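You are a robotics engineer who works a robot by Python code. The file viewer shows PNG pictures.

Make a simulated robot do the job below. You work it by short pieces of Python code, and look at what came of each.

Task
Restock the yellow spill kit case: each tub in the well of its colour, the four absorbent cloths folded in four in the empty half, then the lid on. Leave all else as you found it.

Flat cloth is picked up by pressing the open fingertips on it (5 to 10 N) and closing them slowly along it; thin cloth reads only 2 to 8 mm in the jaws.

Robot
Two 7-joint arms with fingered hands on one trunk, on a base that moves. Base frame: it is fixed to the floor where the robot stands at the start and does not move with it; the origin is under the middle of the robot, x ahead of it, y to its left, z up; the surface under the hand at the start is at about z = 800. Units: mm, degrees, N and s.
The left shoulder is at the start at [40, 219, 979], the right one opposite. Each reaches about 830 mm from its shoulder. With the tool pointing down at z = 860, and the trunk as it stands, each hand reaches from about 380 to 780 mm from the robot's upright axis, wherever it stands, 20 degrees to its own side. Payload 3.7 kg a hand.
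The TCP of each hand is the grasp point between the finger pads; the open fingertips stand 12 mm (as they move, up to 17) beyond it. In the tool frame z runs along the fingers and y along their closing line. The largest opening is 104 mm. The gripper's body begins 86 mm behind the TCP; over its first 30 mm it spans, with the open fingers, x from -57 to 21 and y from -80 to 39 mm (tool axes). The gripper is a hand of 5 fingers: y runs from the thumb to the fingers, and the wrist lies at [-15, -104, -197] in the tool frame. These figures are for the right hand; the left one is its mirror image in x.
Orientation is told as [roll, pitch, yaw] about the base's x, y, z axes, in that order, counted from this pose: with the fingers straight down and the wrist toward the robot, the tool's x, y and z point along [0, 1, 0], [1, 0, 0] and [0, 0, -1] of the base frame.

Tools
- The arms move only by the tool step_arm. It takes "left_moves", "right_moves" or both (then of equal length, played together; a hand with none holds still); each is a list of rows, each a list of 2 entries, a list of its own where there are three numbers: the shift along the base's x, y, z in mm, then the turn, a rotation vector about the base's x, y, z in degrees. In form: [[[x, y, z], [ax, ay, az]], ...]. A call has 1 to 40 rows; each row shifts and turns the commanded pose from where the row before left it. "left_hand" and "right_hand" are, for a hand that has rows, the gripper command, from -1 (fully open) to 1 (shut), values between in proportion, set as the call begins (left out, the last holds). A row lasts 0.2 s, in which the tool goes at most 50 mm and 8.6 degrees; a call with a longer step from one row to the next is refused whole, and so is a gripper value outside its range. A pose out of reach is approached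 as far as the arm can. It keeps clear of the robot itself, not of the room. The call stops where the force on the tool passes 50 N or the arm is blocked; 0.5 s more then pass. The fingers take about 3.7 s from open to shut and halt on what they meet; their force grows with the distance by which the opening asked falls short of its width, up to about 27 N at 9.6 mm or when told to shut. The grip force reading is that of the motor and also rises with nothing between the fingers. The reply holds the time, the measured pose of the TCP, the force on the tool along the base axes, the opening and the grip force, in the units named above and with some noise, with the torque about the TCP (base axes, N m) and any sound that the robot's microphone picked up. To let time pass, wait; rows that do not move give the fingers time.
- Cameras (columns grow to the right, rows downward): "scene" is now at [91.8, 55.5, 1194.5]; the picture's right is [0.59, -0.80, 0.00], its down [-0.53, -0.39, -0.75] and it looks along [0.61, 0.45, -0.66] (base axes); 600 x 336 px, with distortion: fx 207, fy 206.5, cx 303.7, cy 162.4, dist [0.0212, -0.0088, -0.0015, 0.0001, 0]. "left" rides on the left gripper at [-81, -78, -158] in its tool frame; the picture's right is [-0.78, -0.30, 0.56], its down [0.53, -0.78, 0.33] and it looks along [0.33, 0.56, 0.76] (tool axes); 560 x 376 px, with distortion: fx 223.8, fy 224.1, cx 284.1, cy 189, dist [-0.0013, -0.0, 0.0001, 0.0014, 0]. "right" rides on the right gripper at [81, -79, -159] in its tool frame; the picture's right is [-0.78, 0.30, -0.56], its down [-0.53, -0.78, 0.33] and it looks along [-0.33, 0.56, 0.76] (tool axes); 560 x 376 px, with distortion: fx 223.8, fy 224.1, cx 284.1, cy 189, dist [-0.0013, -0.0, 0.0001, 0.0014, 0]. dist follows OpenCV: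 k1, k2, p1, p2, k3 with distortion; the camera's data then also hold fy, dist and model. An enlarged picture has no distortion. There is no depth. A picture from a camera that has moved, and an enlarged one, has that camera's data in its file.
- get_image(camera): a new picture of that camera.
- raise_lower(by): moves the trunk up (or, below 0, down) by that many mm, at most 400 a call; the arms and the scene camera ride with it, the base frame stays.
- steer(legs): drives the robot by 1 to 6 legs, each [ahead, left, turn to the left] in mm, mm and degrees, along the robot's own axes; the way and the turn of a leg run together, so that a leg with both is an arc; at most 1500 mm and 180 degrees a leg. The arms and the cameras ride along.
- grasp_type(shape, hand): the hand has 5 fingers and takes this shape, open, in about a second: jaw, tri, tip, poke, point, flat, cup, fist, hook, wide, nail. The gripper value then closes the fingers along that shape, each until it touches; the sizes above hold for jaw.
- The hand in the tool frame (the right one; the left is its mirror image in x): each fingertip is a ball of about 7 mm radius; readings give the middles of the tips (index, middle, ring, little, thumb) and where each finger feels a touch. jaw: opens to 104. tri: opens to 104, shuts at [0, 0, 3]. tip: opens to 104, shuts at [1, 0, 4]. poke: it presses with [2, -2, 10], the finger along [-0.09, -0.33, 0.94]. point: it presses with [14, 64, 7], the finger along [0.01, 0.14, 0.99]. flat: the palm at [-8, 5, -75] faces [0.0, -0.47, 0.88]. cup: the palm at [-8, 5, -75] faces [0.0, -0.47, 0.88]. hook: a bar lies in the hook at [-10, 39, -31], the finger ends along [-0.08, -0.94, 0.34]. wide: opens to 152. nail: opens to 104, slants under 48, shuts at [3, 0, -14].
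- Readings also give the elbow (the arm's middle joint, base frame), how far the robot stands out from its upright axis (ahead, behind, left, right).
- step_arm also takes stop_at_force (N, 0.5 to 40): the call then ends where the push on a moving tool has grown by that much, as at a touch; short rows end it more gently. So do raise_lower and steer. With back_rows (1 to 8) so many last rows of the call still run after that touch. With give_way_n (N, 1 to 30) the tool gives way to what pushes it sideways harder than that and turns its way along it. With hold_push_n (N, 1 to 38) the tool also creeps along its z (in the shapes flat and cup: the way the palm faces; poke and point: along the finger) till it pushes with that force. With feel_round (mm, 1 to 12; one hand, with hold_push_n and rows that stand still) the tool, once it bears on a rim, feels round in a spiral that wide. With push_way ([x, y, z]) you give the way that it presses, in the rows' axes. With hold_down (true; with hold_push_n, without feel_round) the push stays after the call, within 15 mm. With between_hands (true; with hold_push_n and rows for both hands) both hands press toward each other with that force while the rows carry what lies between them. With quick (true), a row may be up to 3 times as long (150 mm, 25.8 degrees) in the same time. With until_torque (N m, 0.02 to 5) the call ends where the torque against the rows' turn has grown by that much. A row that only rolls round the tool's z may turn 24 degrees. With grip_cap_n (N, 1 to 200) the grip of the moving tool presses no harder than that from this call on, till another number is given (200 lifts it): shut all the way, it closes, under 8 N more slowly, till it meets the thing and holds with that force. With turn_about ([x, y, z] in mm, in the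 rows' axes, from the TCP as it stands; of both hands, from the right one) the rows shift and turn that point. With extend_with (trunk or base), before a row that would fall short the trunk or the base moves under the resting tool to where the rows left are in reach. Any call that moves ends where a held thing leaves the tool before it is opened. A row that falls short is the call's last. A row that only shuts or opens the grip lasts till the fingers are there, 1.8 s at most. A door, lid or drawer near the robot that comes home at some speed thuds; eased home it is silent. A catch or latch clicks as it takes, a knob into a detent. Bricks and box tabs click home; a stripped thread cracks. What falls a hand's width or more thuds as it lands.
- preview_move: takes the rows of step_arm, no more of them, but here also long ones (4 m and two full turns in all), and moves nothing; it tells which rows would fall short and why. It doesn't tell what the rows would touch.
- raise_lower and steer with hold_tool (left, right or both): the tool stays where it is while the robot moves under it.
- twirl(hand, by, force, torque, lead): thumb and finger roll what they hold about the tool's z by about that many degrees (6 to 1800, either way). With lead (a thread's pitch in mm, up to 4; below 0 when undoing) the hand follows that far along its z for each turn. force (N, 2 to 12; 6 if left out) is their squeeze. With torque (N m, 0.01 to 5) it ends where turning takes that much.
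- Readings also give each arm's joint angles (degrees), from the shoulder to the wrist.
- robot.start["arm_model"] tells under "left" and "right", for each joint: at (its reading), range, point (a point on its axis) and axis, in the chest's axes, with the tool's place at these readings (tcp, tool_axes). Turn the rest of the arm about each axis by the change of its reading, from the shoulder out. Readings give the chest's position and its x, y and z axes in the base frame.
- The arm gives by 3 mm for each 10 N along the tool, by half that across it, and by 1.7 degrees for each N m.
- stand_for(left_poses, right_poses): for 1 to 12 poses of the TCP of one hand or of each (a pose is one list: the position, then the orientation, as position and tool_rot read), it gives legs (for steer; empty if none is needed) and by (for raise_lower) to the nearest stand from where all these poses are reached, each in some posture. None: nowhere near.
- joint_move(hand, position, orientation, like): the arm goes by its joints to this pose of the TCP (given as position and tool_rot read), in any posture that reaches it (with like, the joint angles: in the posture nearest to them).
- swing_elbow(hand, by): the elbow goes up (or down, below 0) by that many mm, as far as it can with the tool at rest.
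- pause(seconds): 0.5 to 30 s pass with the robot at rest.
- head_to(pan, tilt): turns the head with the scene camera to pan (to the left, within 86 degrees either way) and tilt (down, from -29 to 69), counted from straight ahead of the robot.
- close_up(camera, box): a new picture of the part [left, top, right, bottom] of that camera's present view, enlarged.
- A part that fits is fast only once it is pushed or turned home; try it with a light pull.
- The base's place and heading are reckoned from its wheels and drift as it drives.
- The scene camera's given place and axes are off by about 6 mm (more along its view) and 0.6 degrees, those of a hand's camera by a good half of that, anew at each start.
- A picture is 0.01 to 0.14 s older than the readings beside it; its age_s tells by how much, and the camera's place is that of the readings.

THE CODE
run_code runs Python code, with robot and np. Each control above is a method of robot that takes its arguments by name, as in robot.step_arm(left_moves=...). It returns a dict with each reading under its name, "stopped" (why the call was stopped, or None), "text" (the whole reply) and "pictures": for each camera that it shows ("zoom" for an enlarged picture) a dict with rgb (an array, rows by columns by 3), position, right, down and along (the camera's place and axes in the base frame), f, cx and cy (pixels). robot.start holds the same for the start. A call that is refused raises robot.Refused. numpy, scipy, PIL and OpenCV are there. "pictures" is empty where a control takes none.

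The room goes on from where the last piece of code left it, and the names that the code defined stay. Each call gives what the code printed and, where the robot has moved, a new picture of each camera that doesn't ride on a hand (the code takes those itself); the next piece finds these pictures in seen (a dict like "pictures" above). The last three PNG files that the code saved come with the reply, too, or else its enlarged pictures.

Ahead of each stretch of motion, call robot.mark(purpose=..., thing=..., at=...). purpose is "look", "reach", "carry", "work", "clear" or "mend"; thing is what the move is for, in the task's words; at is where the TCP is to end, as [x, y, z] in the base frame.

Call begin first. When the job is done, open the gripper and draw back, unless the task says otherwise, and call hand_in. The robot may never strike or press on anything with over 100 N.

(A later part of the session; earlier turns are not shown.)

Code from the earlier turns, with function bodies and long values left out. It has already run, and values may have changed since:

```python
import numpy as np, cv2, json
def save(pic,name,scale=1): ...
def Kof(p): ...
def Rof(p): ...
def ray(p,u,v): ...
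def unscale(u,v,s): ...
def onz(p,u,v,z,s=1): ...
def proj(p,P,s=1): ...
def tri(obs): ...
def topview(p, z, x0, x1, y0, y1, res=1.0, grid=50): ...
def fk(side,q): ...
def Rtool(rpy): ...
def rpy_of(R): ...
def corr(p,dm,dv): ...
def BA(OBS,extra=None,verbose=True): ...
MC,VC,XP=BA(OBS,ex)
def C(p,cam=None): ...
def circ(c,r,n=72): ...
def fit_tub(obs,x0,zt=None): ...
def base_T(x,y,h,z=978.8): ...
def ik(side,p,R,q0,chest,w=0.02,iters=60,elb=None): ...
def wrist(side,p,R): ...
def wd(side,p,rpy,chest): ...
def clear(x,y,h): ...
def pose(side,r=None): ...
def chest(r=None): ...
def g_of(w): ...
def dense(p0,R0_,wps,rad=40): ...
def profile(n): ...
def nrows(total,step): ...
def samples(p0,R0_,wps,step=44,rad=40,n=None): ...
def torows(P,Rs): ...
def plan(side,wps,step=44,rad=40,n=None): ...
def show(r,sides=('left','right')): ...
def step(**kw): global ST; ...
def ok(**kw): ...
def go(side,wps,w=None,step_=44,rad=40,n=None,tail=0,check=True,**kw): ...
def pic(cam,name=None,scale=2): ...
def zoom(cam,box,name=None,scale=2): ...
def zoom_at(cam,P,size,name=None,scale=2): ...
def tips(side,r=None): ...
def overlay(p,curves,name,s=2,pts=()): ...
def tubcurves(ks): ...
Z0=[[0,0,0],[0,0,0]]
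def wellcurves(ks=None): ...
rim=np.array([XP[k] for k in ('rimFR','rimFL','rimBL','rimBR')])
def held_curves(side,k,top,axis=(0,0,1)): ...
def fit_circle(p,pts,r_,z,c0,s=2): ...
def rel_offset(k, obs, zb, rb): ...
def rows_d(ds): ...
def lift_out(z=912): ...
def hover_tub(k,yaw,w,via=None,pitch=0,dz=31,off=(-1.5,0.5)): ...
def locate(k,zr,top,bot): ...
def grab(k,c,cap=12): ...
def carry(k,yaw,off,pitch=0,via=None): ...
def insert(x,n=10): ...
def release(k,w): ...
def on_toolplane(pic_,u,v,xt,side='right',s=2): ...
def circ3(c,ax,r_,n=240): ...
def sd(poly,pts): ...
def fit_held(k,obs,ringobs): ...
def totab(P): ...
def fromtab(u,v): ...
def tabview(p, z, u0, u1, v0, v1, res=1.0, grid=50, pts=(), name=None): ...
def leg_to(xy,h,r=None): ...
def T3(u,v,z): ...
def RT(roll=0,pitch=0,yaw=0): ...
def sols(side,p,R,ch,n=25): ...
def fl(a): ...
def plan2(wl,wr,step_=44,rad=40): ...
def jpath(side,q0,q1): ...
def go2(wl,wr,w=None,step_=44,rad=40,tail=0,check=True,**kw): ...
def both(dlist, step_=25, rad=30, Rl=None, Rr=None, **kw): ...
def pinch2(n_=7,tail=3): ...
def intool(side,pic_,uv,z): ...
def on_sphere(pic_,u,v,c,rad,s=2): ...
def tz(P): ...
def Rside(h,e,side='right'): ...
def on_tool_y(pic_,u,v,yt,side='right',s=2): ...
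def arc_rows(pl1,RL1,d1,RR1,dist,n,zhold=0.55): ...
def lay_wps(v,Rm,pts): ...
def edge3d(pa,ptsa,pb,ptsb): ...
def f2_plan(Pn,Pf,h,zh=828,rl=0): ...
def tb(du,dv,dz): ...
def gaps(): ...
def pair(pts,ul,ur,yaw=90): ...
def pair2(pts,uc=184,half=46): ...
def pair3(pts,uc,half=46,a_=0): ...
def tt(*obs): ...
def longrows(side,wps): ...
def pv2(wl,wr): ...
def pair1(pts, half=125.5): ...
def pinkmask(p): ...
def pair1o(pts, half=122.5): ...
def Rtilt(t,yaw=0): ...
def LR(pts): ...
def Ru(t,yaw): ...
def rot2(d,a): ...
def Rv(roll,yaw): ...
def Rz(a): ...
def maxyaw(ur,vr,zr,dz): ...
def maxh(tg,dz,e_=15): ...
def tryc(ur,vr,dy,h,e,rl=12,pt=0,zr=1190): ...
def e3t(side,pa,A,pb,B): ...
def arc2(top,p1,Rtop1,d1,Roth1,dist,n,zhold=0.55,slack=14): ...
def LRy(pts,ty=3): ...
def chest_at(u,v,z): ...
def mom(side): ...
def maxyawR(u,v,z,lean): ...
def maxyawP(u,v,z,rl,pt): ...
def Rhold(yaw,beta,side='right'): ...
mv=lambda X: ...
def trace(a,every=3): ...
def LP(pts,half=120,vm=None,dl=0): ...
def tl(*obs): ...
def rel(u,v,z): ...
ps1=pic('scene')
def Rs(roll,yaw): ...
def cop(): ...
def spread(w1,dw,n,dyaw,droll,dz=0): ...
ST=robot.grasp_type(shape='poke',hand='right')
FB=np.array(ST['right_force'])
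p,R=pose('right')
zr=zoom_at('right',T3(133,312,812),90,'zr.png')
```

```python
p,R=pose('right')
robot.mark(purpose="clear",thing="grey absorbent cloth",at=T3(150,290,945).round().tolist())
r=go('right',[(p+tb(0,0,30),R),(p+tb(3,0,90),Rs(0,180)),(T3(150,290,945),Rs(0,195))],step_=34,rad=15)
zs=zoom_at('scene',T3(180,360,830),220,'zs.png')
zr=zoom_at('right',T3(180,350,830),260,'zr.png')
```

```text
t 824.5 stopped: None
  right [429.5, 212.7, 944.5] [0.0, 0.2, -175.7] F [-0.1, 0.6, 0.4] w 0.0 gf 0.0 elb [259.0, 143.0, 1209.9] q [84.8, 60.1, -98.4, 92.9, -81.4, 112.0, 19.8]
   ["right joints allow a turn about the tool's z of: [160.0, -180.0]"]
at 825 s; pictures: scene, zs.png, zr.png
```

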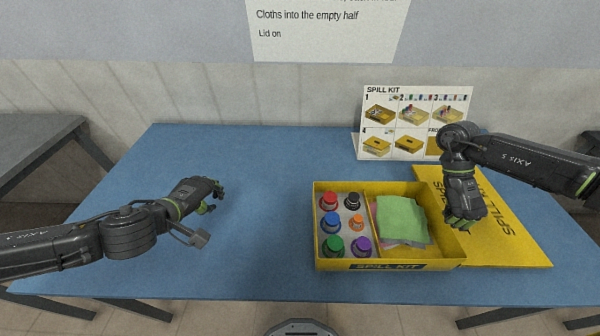

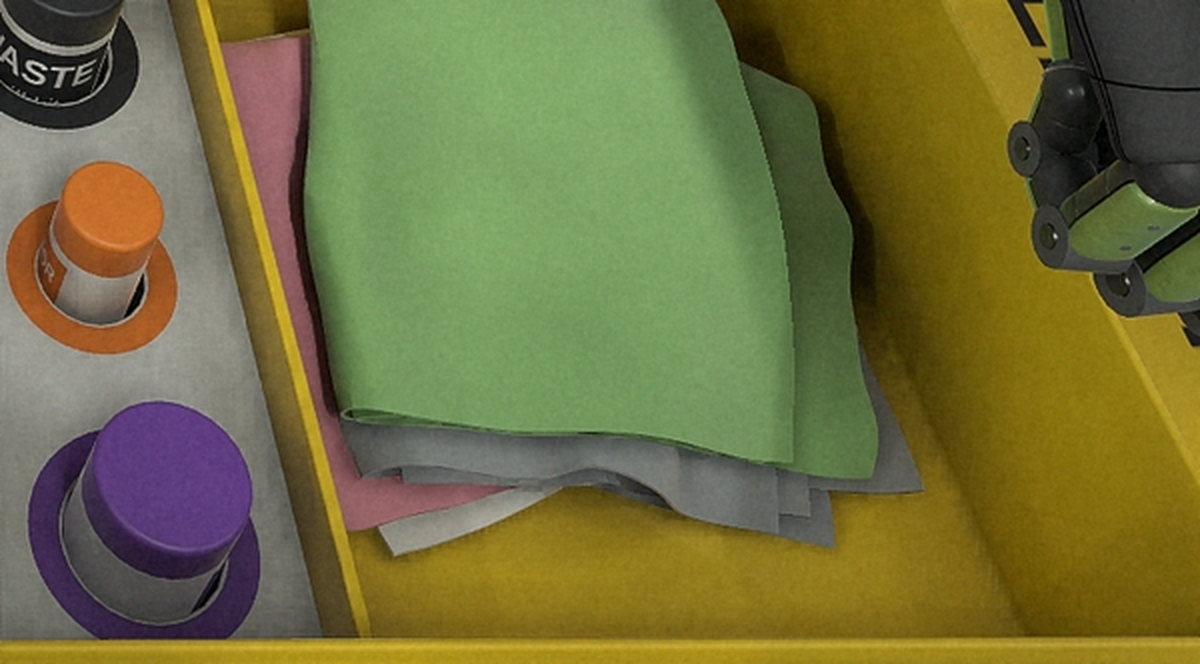

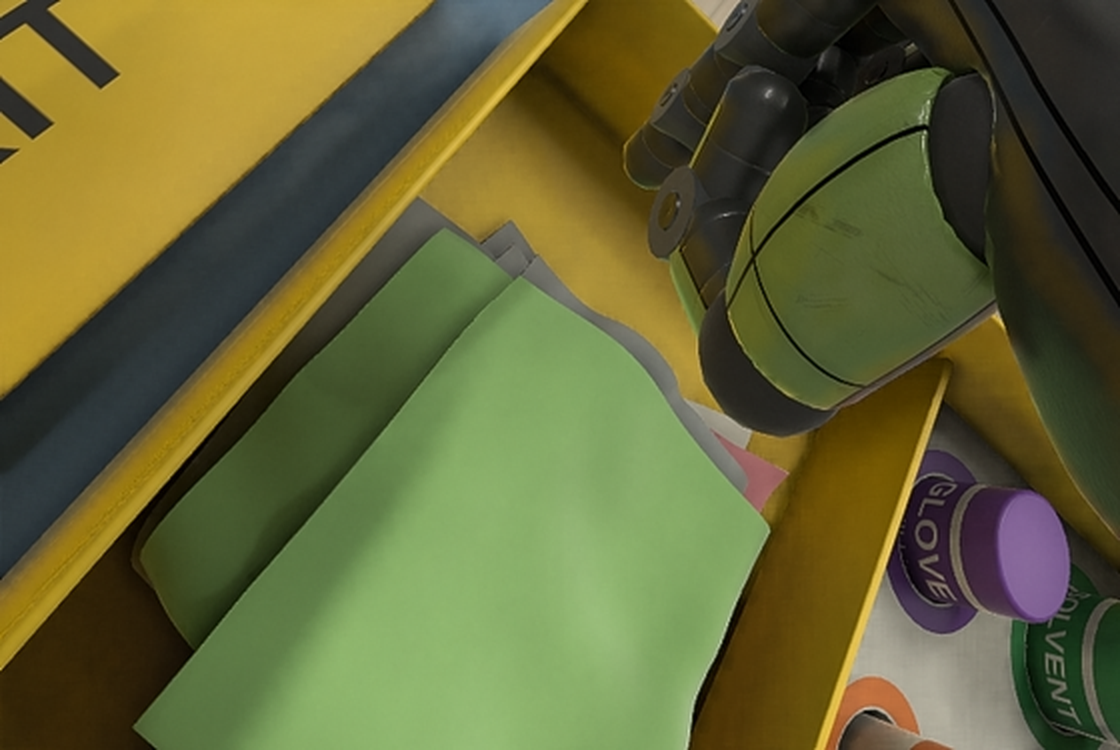

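```python
A=[tt((zs,778,535),(zr,537,254)),tt((zs,810,515),(zr,518,243)),tt((zs,835,547),(zr,511,220))]
G4=onz(C(zs),923,491,A[2][2],2); print(tz(G4).round(), [round(np.linalg.norm(a-G4)) for a in A])
print('green'); E1=tt((zs,793,463),(zr,522,277)); E2=tt((zs,874,478),(zr,445,228)); tt((zs,341,412),(zr,770,527)); print(np.linalg.norm(E1-E2))
zs2=zoom_at('scene',T3(200,360,830),300,'zs.png')
pr=pic('right','r.png')
```

```text
[131. 314. 803.] [3.3, 3.3] in right tool [-29.  12. 141.]
[135. 305. 808.] [3.6, 3.6] in right tool [-19.  11. 137.]
[128. 299. 803.] [3.3, 3.3] in right tool [-15.  19. 142.]
[146. 270. 803.] [47, 37, 34]
green
[146. 311. 818.] [2.9, 2.9] in right tool [-22.  -1. 127.]
[147. 282. 806.] [2.9, 2.9] in right tool [  7.   5. 139.]
[154. 437. 825.] [4.3, 4.3] in right tool [-141.  -42.  120.]
31.249174932865724
at 825 s; pictures: zs.png, r.png
```

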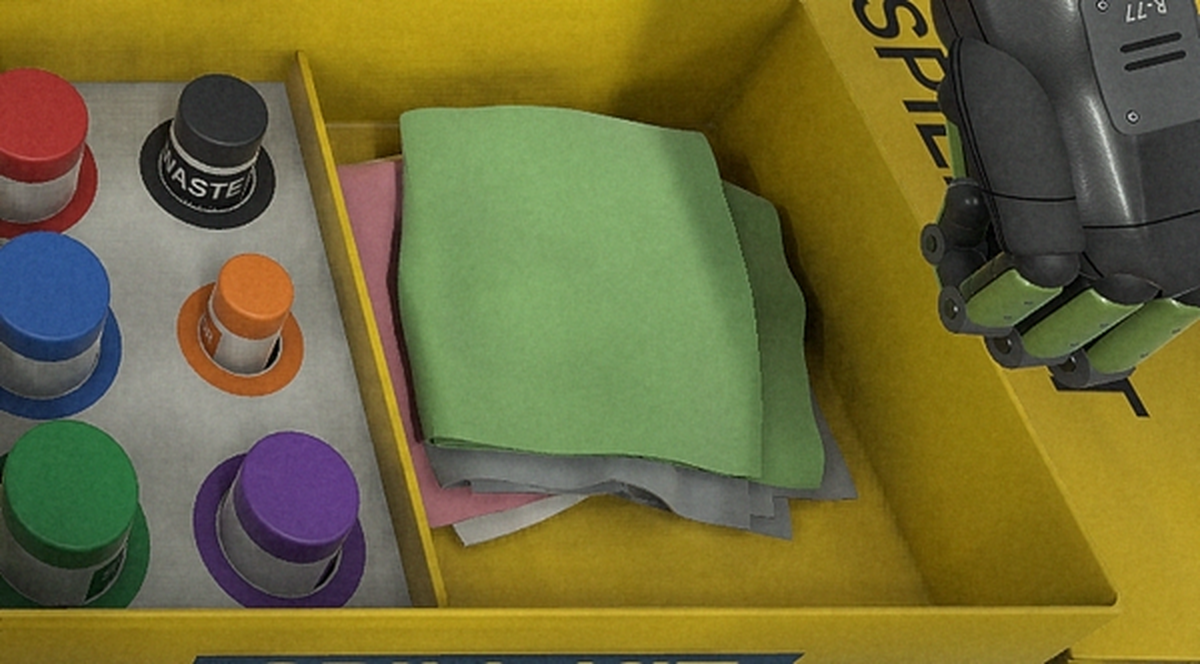

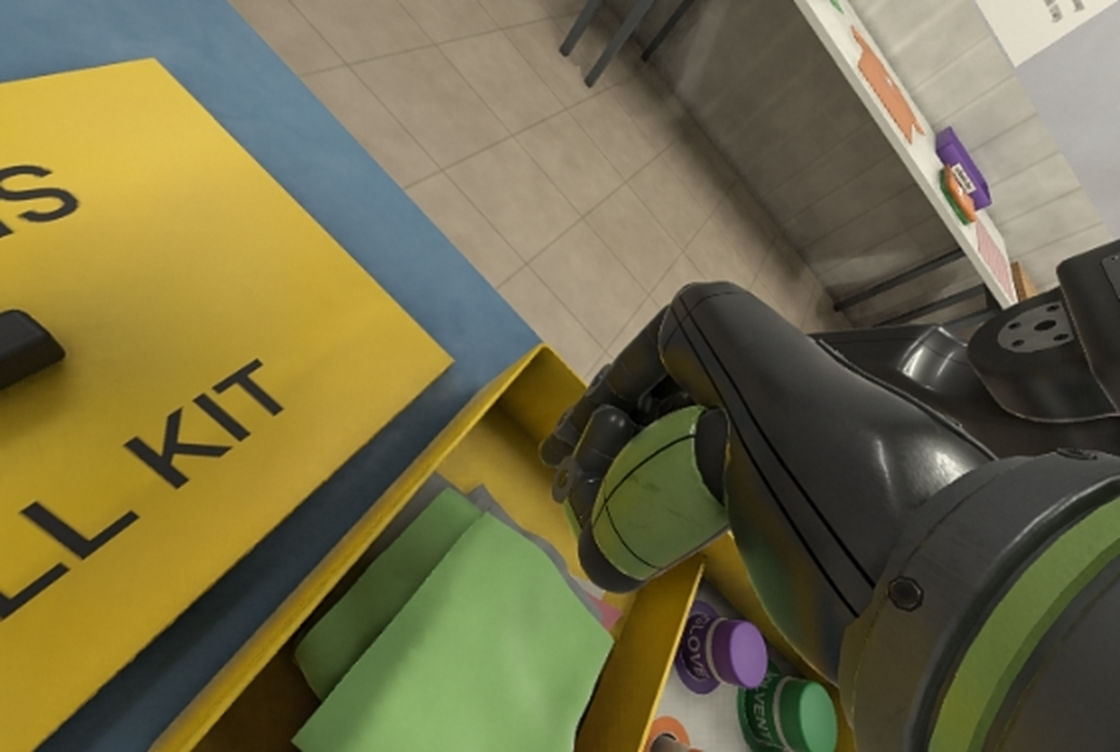

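```python
print({k:tz(v).round().tolist() for k,v in XP.items() if 'lid' in k or 'han' in k}); print(tz(np.array(rim)[0]) if np.ndim(rim)>1 else rim, np.shape(rim))
zh=zoom_at('scene',T3(283,96,835),170,'zh.png')
zl=zoom_at('scene',T3(283,96,815),420,'zl.png')
zi=zoom_at('scene',T3(600,330,900),330,'zi.png')
```

```text
{'lidFL': [88.0, 226.0, 814.0], 'lidFR': [89.0, -35.0, 814.0], 'lidBR': [477.0, -32.0, 814.0], 'lidBL': [478.0, 228.0, 814.0]}
[ 68. 261. 890.] (4, 3)
at 825 s; pictures: zh.png, zl.png, zi.png
```

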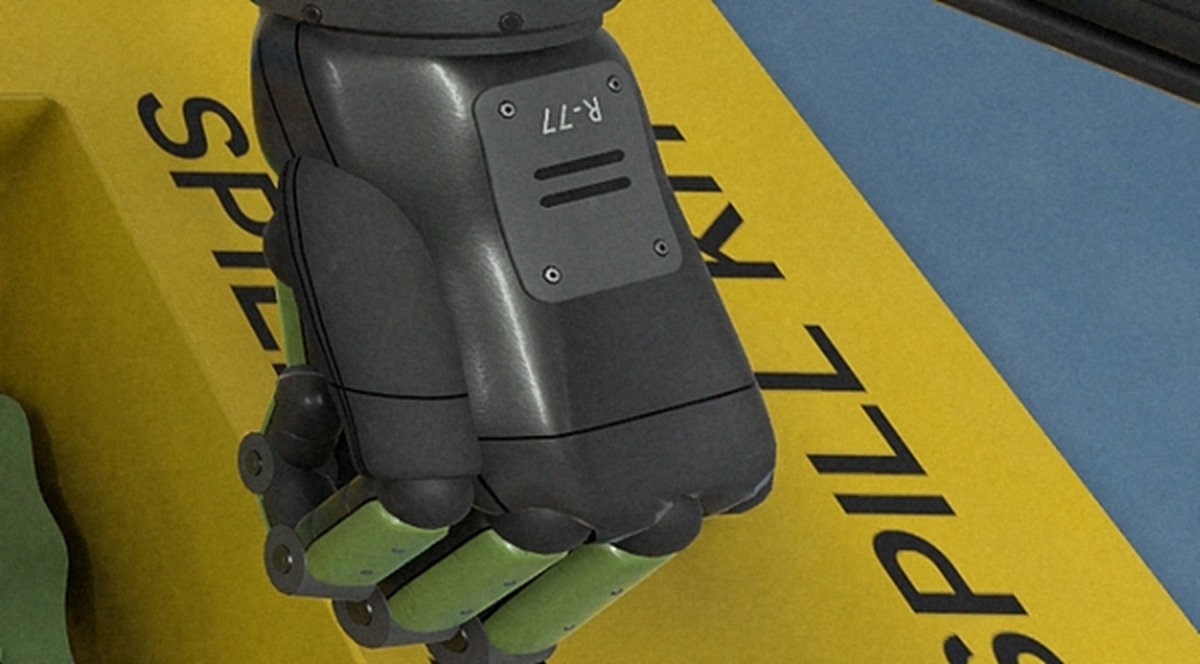

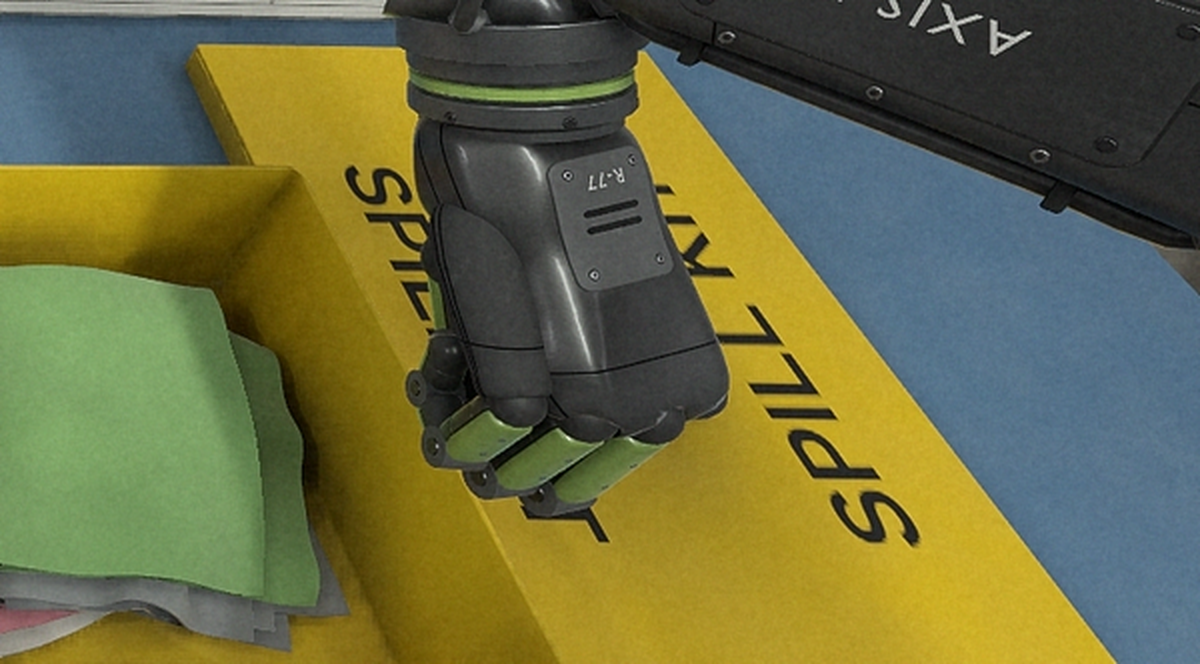

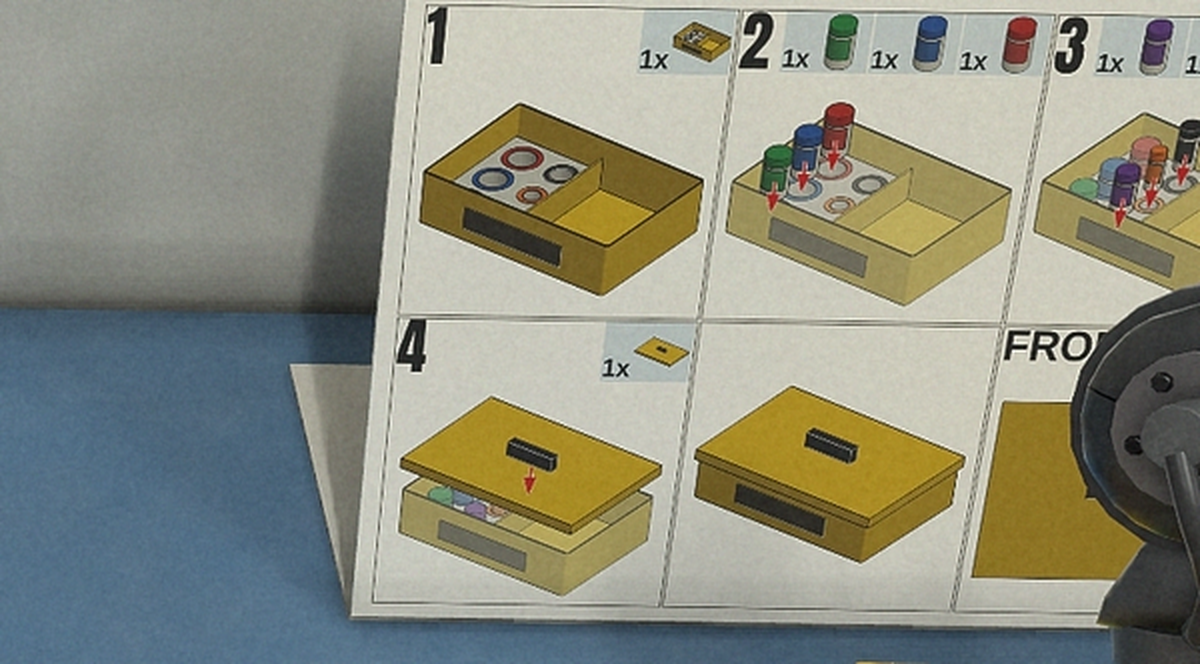

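```python
def mosaic(cam,pts,size,name,cols=3):
    zs_=[]; ims=[]
    for P in pts:
        z=zoom_at(cam,P,size); zs_.append(z)
        uv=proj(C(z),np.array(P))[0]; im=z['rgb']; H,W_=im.shape[:2]
        x0=int(np.clip(uv[0]-100,0,W_-200)); y0=int(np.clip(uv[1]-100,0,H-200))
        c=cv2.resize(im[y0:y0+200,x0:x0+200],None,fx=2,fy=2,interpolation=cv2.INTER_CUBIC).astype(float)
        c=np.clip((c/255)**0.75*255,0,255).astype(np.uint8).copy()
        cv2.circle(c,(int((uv[0]-x0+.5)*2),int((uv[1]-y0+.5)*2)),3,(255,0,255),1)
        z['off']=(x0,y0); ims.append(c)
    while len(ims)%cols: ims.append(np.zeros_like(ims[0]))
    M=np.vstack([np.hstack(ims[i:i+cols]) for i in range(0,len(ims),cols)])
    save(M,name,1); return zs_
def mo(zs_,X,Y,cols=3):
    i=int(Y//400)*cols+int(X//400); z=zs_[i]; return (z,X%400+2*z['off'][0],Y%400+2*z['off'][1])
def moz(zs_,X,Y,zz,cols=3):
    z,u,v=mo(zs_,X,Y,cols); return onz(C(z),u,v,zz,2)
CS=mosaic('scene',[T3(72,638,890),T3(318,638,890),T3(322,259,890),T3(76,259,890),T3(486,226,814),T3(97,-36,814)],100,'m1.png')
CR=mosaic('right',[T3(92,226,814),T3(92,-35,814),T3(72,259,890),T3(235,96,840),T3(72,456,858)],60,'m2.png')
```

```text
at 825 s; pictures: m1.png, m2.png
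```

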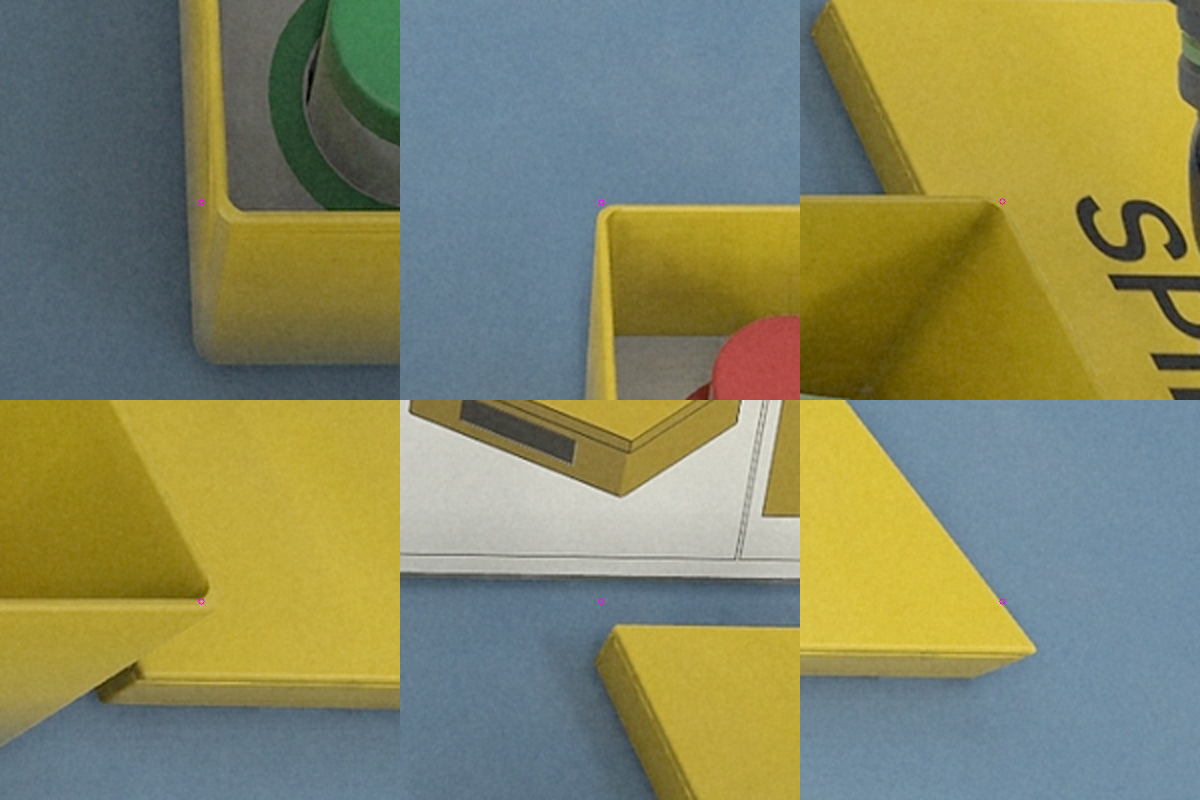

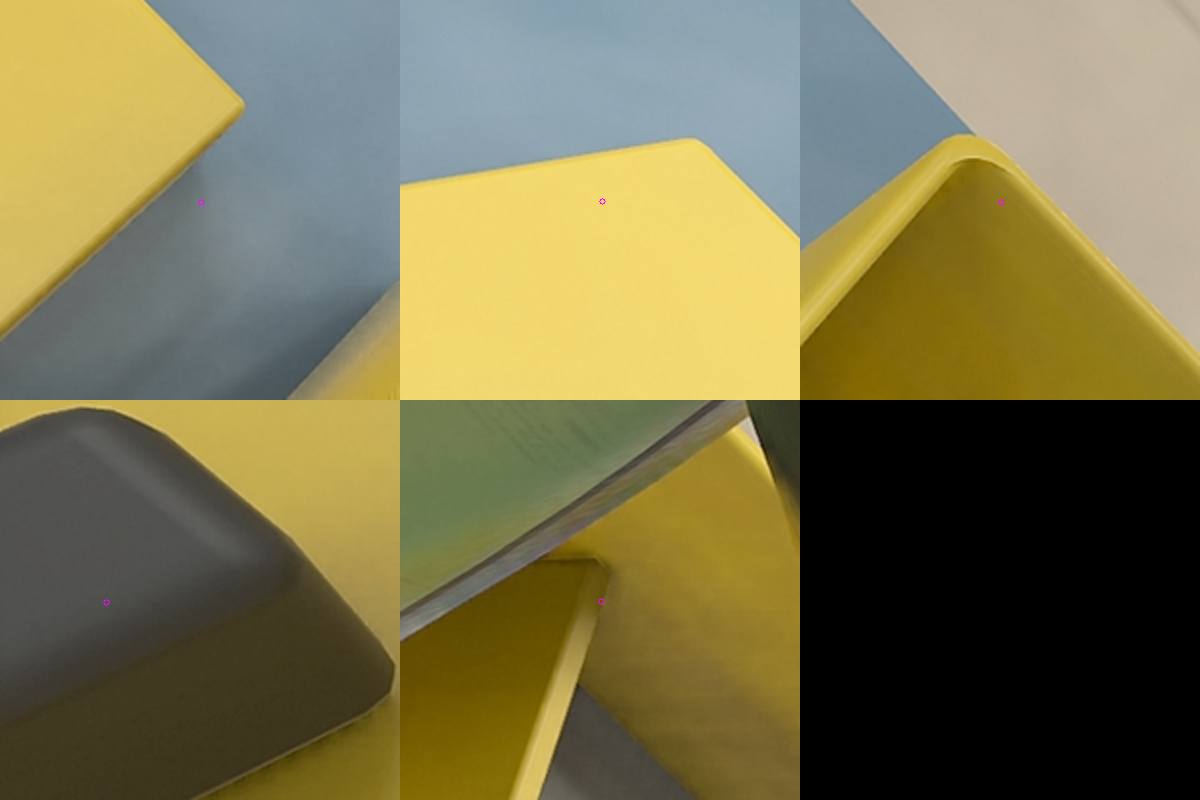

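```python
case=[moz(CS,217,221,890),moz(CS,598,205,890),moz(CS,1000,197,890),moz(CS,219,611,890)]
for n,P in zip(('NL','FL','FR','NR'),case): print('case',n,tz(P).round(1))
print('sides',[round(np.linalg.norm(case[i]-case[(i+1)%4]),1) for i in range(4)])
for z in (814,816):
    L=[moz(CS,614,624,z),moz(CS,1038,650,z),moz(CS,137,679,z)]
    print(z,'lid scene BL,FR,FL',[tz(P).round(1).tolist() for P in L])
    L2=[moz(CR,246,103,z),moz(CR,697,137,z)]
    print(z,'lid right FL,FR',[tz(P).round(1).tolist() for P in L2], np.linalg.norm(L2[0]-L2[1]).round(1))
print('case NR right',tz(moz(CR,965,126,890)).round(1))
tt(mo(CS,219,611),mo(CR,965,126)); tt(mo(CS,1038,650),mo(CR,697,137)); tt(mo(CS,137,679),mo(CR,246,103))
print('handle foot',tz(moz(CR,400,680,815)).round(1),'top corners',[ (z,tz(moz(CR,305,560,z)).round(1).tolist(),tz(moz(CR,95,400,z)).round(1).tolist()) for z in (840,845,850)])
im=tabview(C(ps1),846,180,400,0,200,res=0.3,grid=20,name='tv.png')
```

```text
case NL [ 68.1 634.7 890. ]
case FL [317.1 638.9 890. ]
case FR [323.3 259.1 890. ]
case NR [ 74.1 256.3 890. ]
sides [np.float64(249.0), np.float64(379.8), np.float64(249.2), np.float64(378.5)]
814 lid scene BL,FR,FL [[474.8, 225.2, 814.0], [85.5, -35.7, 814.0], [85.0, 226.4, 814.0]]
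814 lid right FL,FR [[78.3, 221.0, 814.0], [78.8, -40.2, 814.0]] 261.2
816 lid scene BL,FR,FL [[472.9, 226.6, 816.0], [84.9, -33.5, 816.0], [84.3, 227.8, 816.0]]
816 lid right FL,FR [[79.4, 221.1, 816.0], [80.0, -38.3, 816.0]] 259.4
case NR right [ 68.5 250.9 890. ]
[ 72. 253. 891.] [3.5, 3.5] in right tool [15. 85. 53.]
[ 84. -32. 820.] [2.0, 2.0] in right tool [293. 148. 124.]
[ 83. 224. 816.] [3.9, 3.9] in right tool [ 46.  83. 128.]
handle foot [ 74.9 467.4 815. ] top corners [(840, [225.7, 99.0, 840.0], [226.4, 83.0, 840.0]), (845, [226.2, 101.5, 845.0], [226.8, 85.8, 845.0]), (850, [226.6, 103.9, 850.0], [227.2, 88.6, 850.0])]
at 825 s; pictures: tv.png
```

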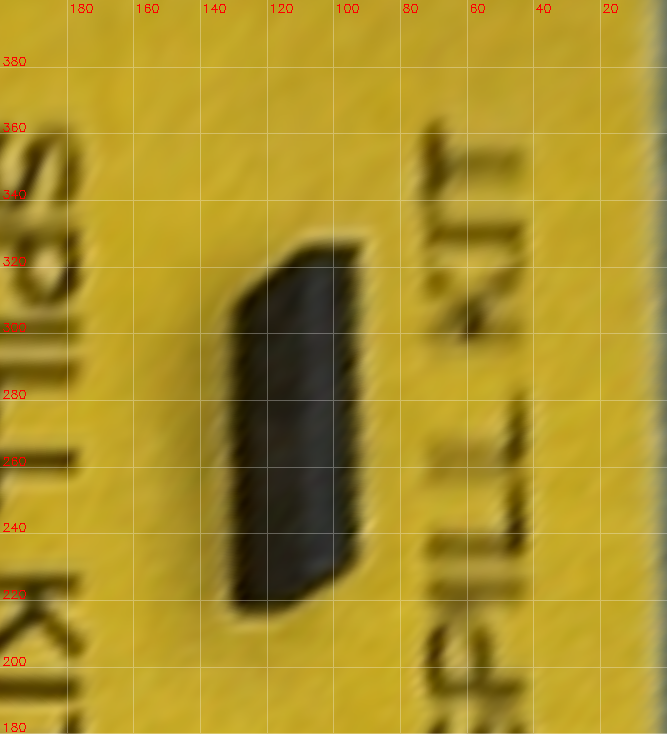

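```python
CASE=np.mean(case,0); CYAW=0.95; print(tz(CASE))
HC=T3(279,95,828)
wps=[(T3(170,230,935),Rs(0,225)),(T3(250,130,915),Rs(0,262)),(HC+[0,0,50],Rs(0,270)),(HC,Rs(0,270)),(HC+[0,0,125],Rs(0,270)),(T3(250,250,965),Rs(0,315)),(T3(195,447,950),Rs(0,361)),(T3(195,447,905),Rs(0,361))]
pv2(None,wps)
q=np.array(ST['right_joint angles'])
for P_,R_ in wps:
    q,e=ik('right',P_,R_,q,chest()); print(tz(P_).round(),q.round(),round(e,1))
print(tz(pose('left')[0]))
```

```text
[195.6 447.2 890. ]
every row is in reach
right fingertips at the last pose, as now bent (base frame): [[505.0, 361.0, 902.0], [498.0, 351.0, 952.0], [492.0, 335.0, 960.0], [488.0, 323.0, 967.0], [502.0, 365.0, 946.0]]
[170. 230. 935.] [  88.   63. -104.   94. -100.  110.  -12.] 0.0
[250. 130. 915.] [  90.   63. -111.   80. -120.   87.  -58.] 0.0
[279.  95. 878.] [  84.   59. -112.   67. -120.   73.  -69.] 0.0
[279.  95. 828.] [  78.   55. -113.   60. -120.   67.  -67.] 0.0
[279.  95. 953.] [  93.   63. -110.   73. -121.   83.  -73.] 0.0
[250. 250. 965.] [  96.   74. -110.  112. -132.   75.  -87.] 0.0
[195. 447. 950.] [  93.   65. -113.  133. -141.   65.  -98.] 0.0
[195. 447. 905.] [  87.   63. -115.  129. -150.   62.  -93.] 0.0
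[192.5 910.8 958.9]
at 825 s; pictures: scene
```

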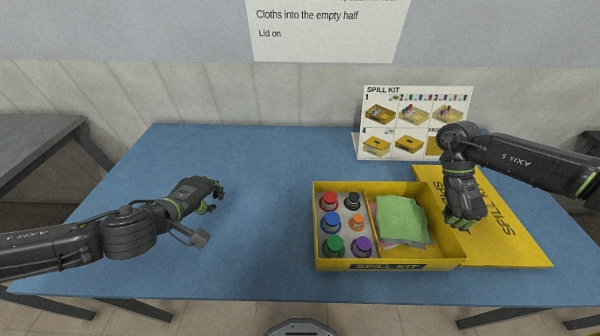

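```python
robot.mark(purpose="reach",thing="lid (its handle)",at=HC.round().tolist())
ST=robot.grasp_type(shape='jaw',hand='right')
r=go('right',[(T3(175,225,935),Rs(0,226)),(T3(255,125,912),Rs(0,263)),(HC+[0,0,48],Rs(0,270))],w=50,step_=44,rad=40,tail=2,grip_cap_n=200)
print(ST['right_fingertips']); FB=np.array(ST['right_force']); MB=np.array(ST['right_moment']); print(ST['right_mean force'])
zs=zoom_at('scene',T3(280,96,845),200,'zs.png')
zr=zoom_at('right',T3(280,96,845),200,'zr.png')
pr=pic('right','r.png')
```

```text
t 828.7 stopped: None
  right [519.2, -2.6, 876.5] [-0.4, -0.1, -100.6] F [-0.2, 0.5, 0.0] w 50.2 gf 0.1 elb [263.0, 145.0, 1204.9] q [85.0, 59.0, -114.0, 66.5, -119.5, 72.5, -68.9]
   ["right joints allow a turn about the tool's z of: [40.0, -70.0]"]
[[5.8, 31.3, 3.9], [-11.7, 32.4, 4.5], [-27.1, 32.7, 0.4], [-42.3, 35.0, -13.0], [-0.1, -33.2, 2.9]]
[-0.26, 0.16, 0.23]
at 829 s; pictures: scene, zs.png, zr.png, r.png
```

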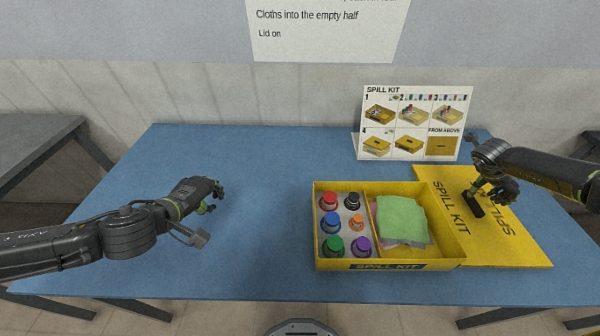

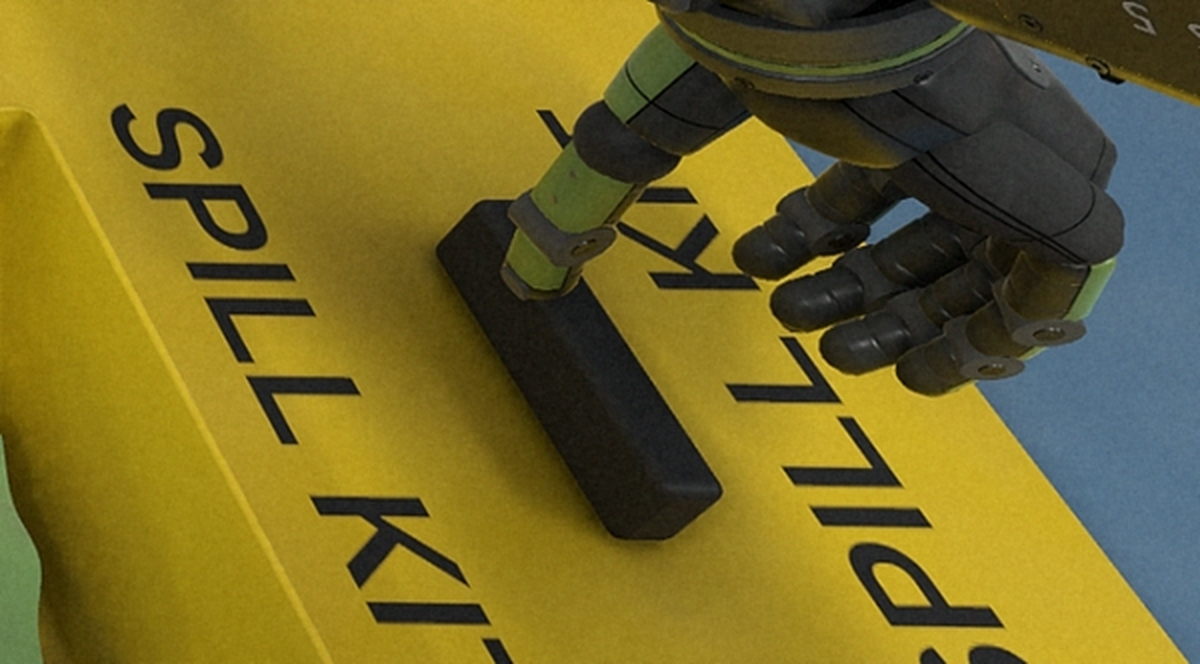

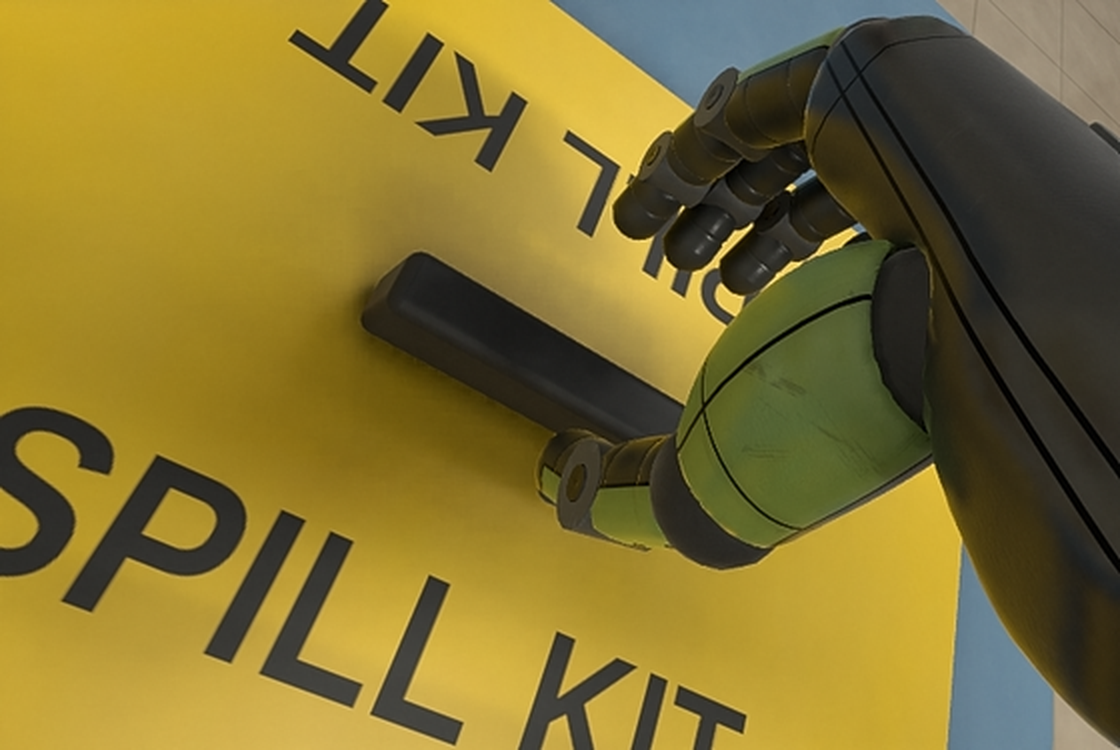

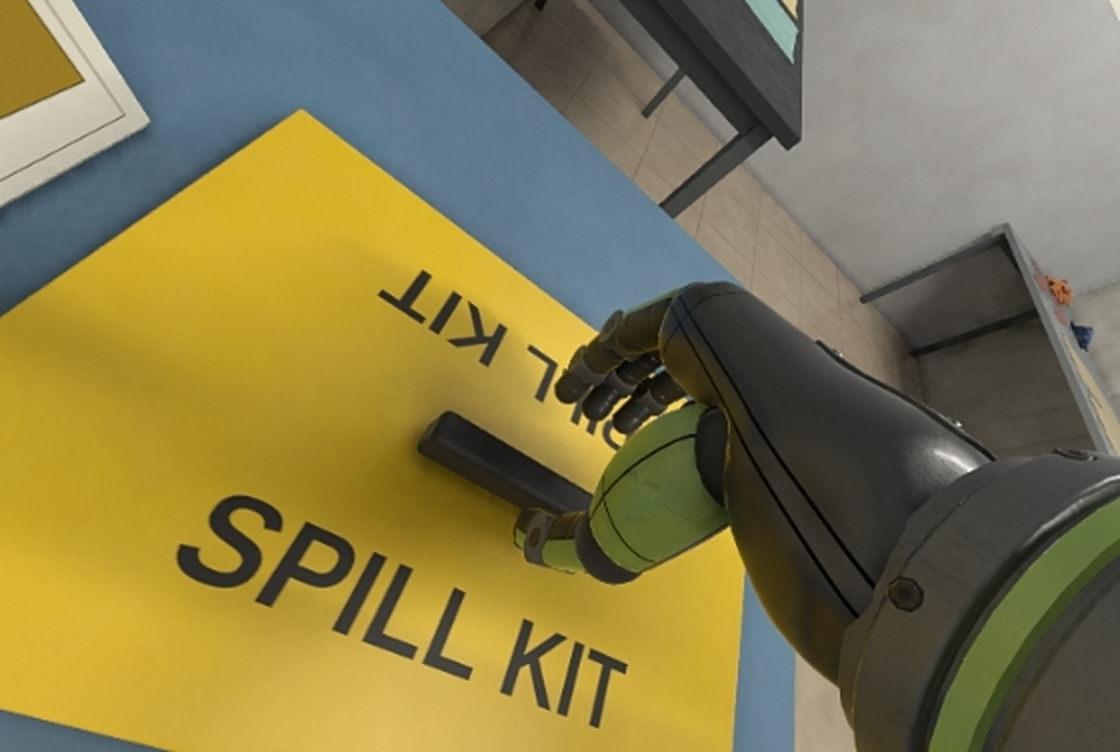

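```python
p,R=pose('right'); f=np.array(ST['right_fingertips'])
print('P foot');a=tt((zs,147,183),(zr,157,455))
print('I');tt((zs,288,264),(zr,206,652)); print('L');tt((zs,282,443),(zr,457,745))
print('handle far-left foot');h1=tt((zs,433,249),(zr,361,329))
print('thumb');tt((zs,541,264),(zr,574,466)); print('index');tt((zs,760,253),(zr,640,211)); print('middle');tt((zs,800,305),(zr,692,243)); print('ring');tt((zs,848,347),(zr,746,269))
print([tz(p+R@k).round(1).tolist() for k in f])
print('scene: handle foot',[tz(onz(C(zs),u,v,814,2)).round(1).tolist() for u,v in [(433,249),(613,541),(669,541)]],'top',[tz(onz(C(zs),u,v,839,2)).round(1).tolist() for u,v in [(476,199),(726,494)]])
print('right: foot',[tz(onz(C(zr),u,v,814,2)).round(1).tolist() for u,v in [(361,329),(545,428),(361,310)]],'top',[tz(onz(C(zr),u,v,839,2)).round(1).tolist() for u,v in [(417,248),(683,403)]])
print('lid BR by right',tz(onz(C(pr),302,108,814,2)).round(1), 'near edge',tz(onz(C(pr),738,700,814,2)).round(1),'left edge',tz(onz(C(pr),100,733,814,2)).round(1))
```

```text
P foot
[359. 155. 798.] [12.5, 12.5] in right tool [ 82. -60.  78.]
I
[318. 171. 831.] [9.8, 9.8] in right tool [ 40. -76.  45.]
L
[259. 180. 816.] [1.6, 1.6] in right tool [-18. -85.  60.]
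handle far-left foot
[327. 103. 818.] [1.3, 1.3] in right tool [50. -8. 58.]
thumb
[283. 125. 873.] [1.6, 1.6] in right tool [  5. -31.   3.]
index
[289.  60. 872.] [2.0, 2.0] in right tool [11. 34.  4.]
middle
[272.  60. 872.] [2.1, 2.1] in right tool [-7. 35.  4.]
ring
[256.  59. 876.] [2.0, 2.0] in right tool [-23.  35.   0.]
[[284.3, 63.4, 872.6], [266.8, 62.3, 872.1], [251.4, 61.9, 876.3], [236.3, 59.6, 889.9], [278.2, 127.9, 873.5]]
scene: handle foot [[330.5, 100.8, 814.0], [231.6, 100.9, 814.0], [231.9, 85.1, 814.0]] top [[331.0, 101.4, 839.0], [232.2, 84.8, 839.0]]
right: foot [[326.1, 100.3, 814.0], [265.6, 100.1, 814.0], [328.6, 95.8, 814.0]] top [[327.9, 83.5, 839.0], [238.2, 82.4, 839.0]]
lid BR by right [473.5 -37.4 814. ] near edge [ 77.5 140.4 814. ] left edge [369.1 222.9 814. ]
at 829 s; pictures: none, as the robot has not moved
```

```python
HC=T3(276.5,95,829)
r=go('right',[(HC,Rs(0,270))],w=32,step_=14)
print(ST['right_fingertips'])
r=step(right_moves=[Z0]*2,right_hand=1)
r=step(right_moves=[Z0]) if ST['right_finger_force']<20 else r
print(ST['right_fingertips'],[l for l in ST['text'].split('\n') if 'touch' in l])
zs=zoom_at('scene',T3(280,96,845),200,'zs.png')
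zr=zoom_at('right',T3(280,96,835),200,'zr.png')
```

```text
t 830.0 stopped: None
  right [518.0, -2.0, 829.3] [0.1, -0.1, -100.7] F [-0.2, 0.3, 0.3] w 32.7 gf 0.0 elb [276.0, 152.9, 1182.1] q [78.5, 55.7, -114.1, 61.1, -119.6, 66.7, -66.1]
   ["right joints allow a turn about the tool's z of: [30.0, -60.0]"]
[[5.8, 22.7, 4.1], [-11.8, 22.9, 4.4], [-26.6, 23.5, -0.1], [-42.5, 24.9, -11.6], [-0.1, -24.4, 2.2]]
t 831.9 stopped: None
  right [517.8, -1.5, 829.5] [0.2, 0.3, -100.5] F [0.1, 0.3, 1.9] w 8.9 gf 26.9 elb [274.0, 153.0, 1182.0] q [78.5, 56.0, -114.0, 61.4, -119.4, 66.4, -66.4]
   ['right_touch: [[2.4, 7.0, 5.3], [-8.6, 7.3, 4.0], [-27.8, 5.2, 0.6], [-42.8, 4.1, -11.5], [0.1, -13.0, 3.1]]', "right joints allow a turn about the tool's z of: [30.0, -60.0]"]
[[0.9, 9.4, 4.1], [-9.9, 11.2, 3.7], [-27.1, 9.5, 1.0], [-44.3, 8.3, -11.6], [-0.5, -15.8, 3.6]] ['right_touch: [[2.4, 7.0, 5.3], [-8.6, 7.3, 4.0], [-27.8, 5.2, 0.6], [-42.8, 4.1, -11.5], [0.1, -13.0, 3.1]]']
at 832 s; pictures: scene, zs.png, zr.png
```

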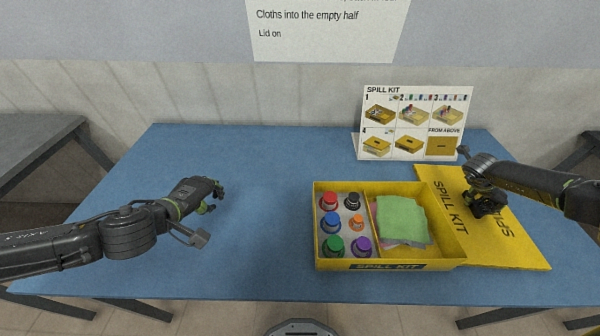

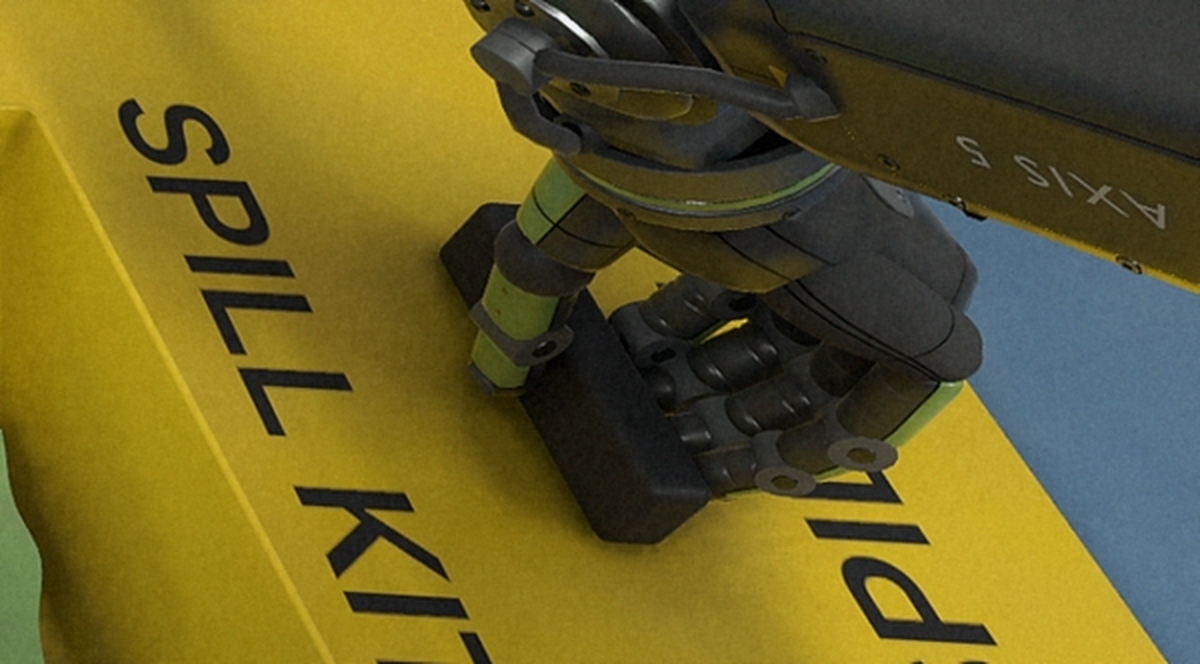

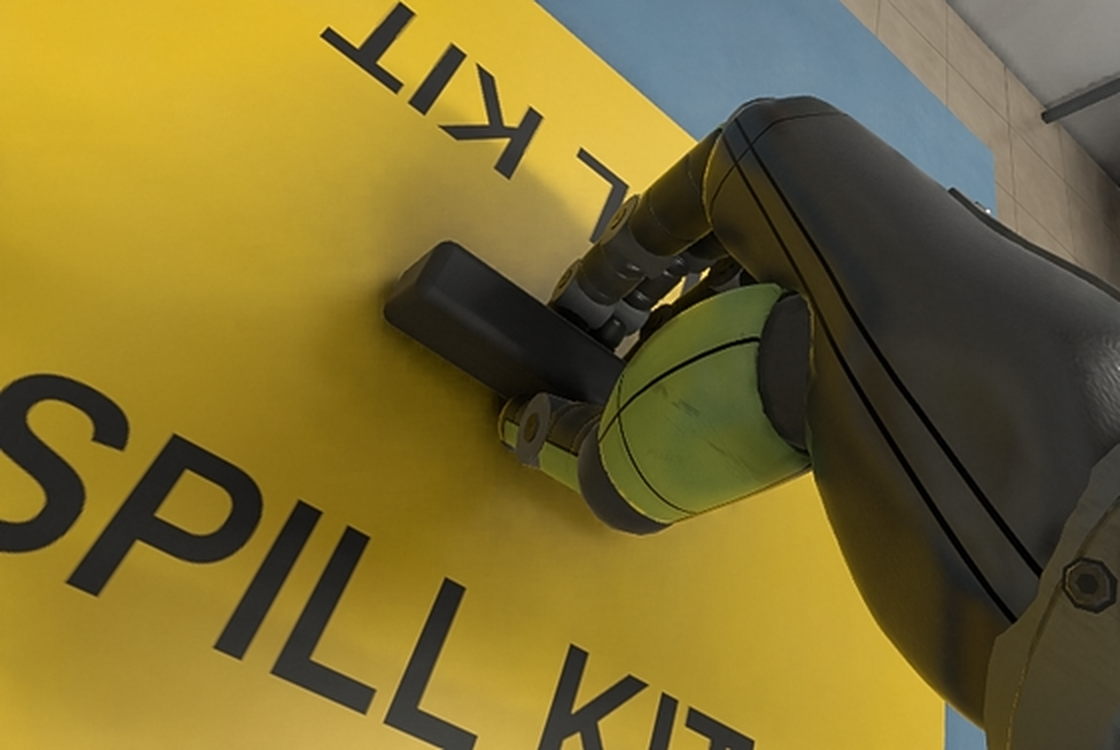

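```python
robot.mark(purpose="carry",thing="lid",at=T3(195,447,908).round().tolist())
r=step(right_moves=[[[0,0,d],[0,0,0]] for d in (3,6,11,17,22,24,22,15,8)])
print(ST['right_fingertips'],[l for l in ST['text'].split('\n') if 'touch' in l], ST['right_moment'])
zs=zoom_at('scene',T3(280,96,940),450,'zs.png')
pr=pic('right','r.png')
zl=zoom_at('left',T3(280,96,940),450,'zl.png')
```

```text
t 834.1 stopped: None
  right [518.1, -2.1, 957.0] [0.1, 0.3, -100.9] F [-0.2, 0.6, -3.6] w 7.8 gf 26.8 elb [239.9, 135.1, 1237.0] q [95.6, 63.9, -112.9, 73.6, -119.1, 81.8, -73.1]
   ['right_touch: [[5.8, 8.3, 5.2], [-10.5, 5.5, 2.3], [-26.7, 3.9, -0.1], [-41.0, 2.1, -13.7], [1.2, -10.7, 3.2]]', "right joints allow a turn about the tool's z of: [50.0, -80.0]"]
[[5.1, 12.4, 5.3], [-10.9, 10.8, 4.2], [-28.2, 9.3, 0.6], [-41.6, 7.2, -13.9], [1.4, -15.4, 1.5]] ['right_touch: [[5.8, 8.3, 5.2], [-10.5, 5.5, 2.3], [-26.7, 3.9, -0.1], [-41.0, 2.1, -13.7], [1.2, -10.7, 3.2]]'] [-0.08, -0.03, -0.02]
at 834 s; pictures: scene, zs.png, r.png, zl.png
```

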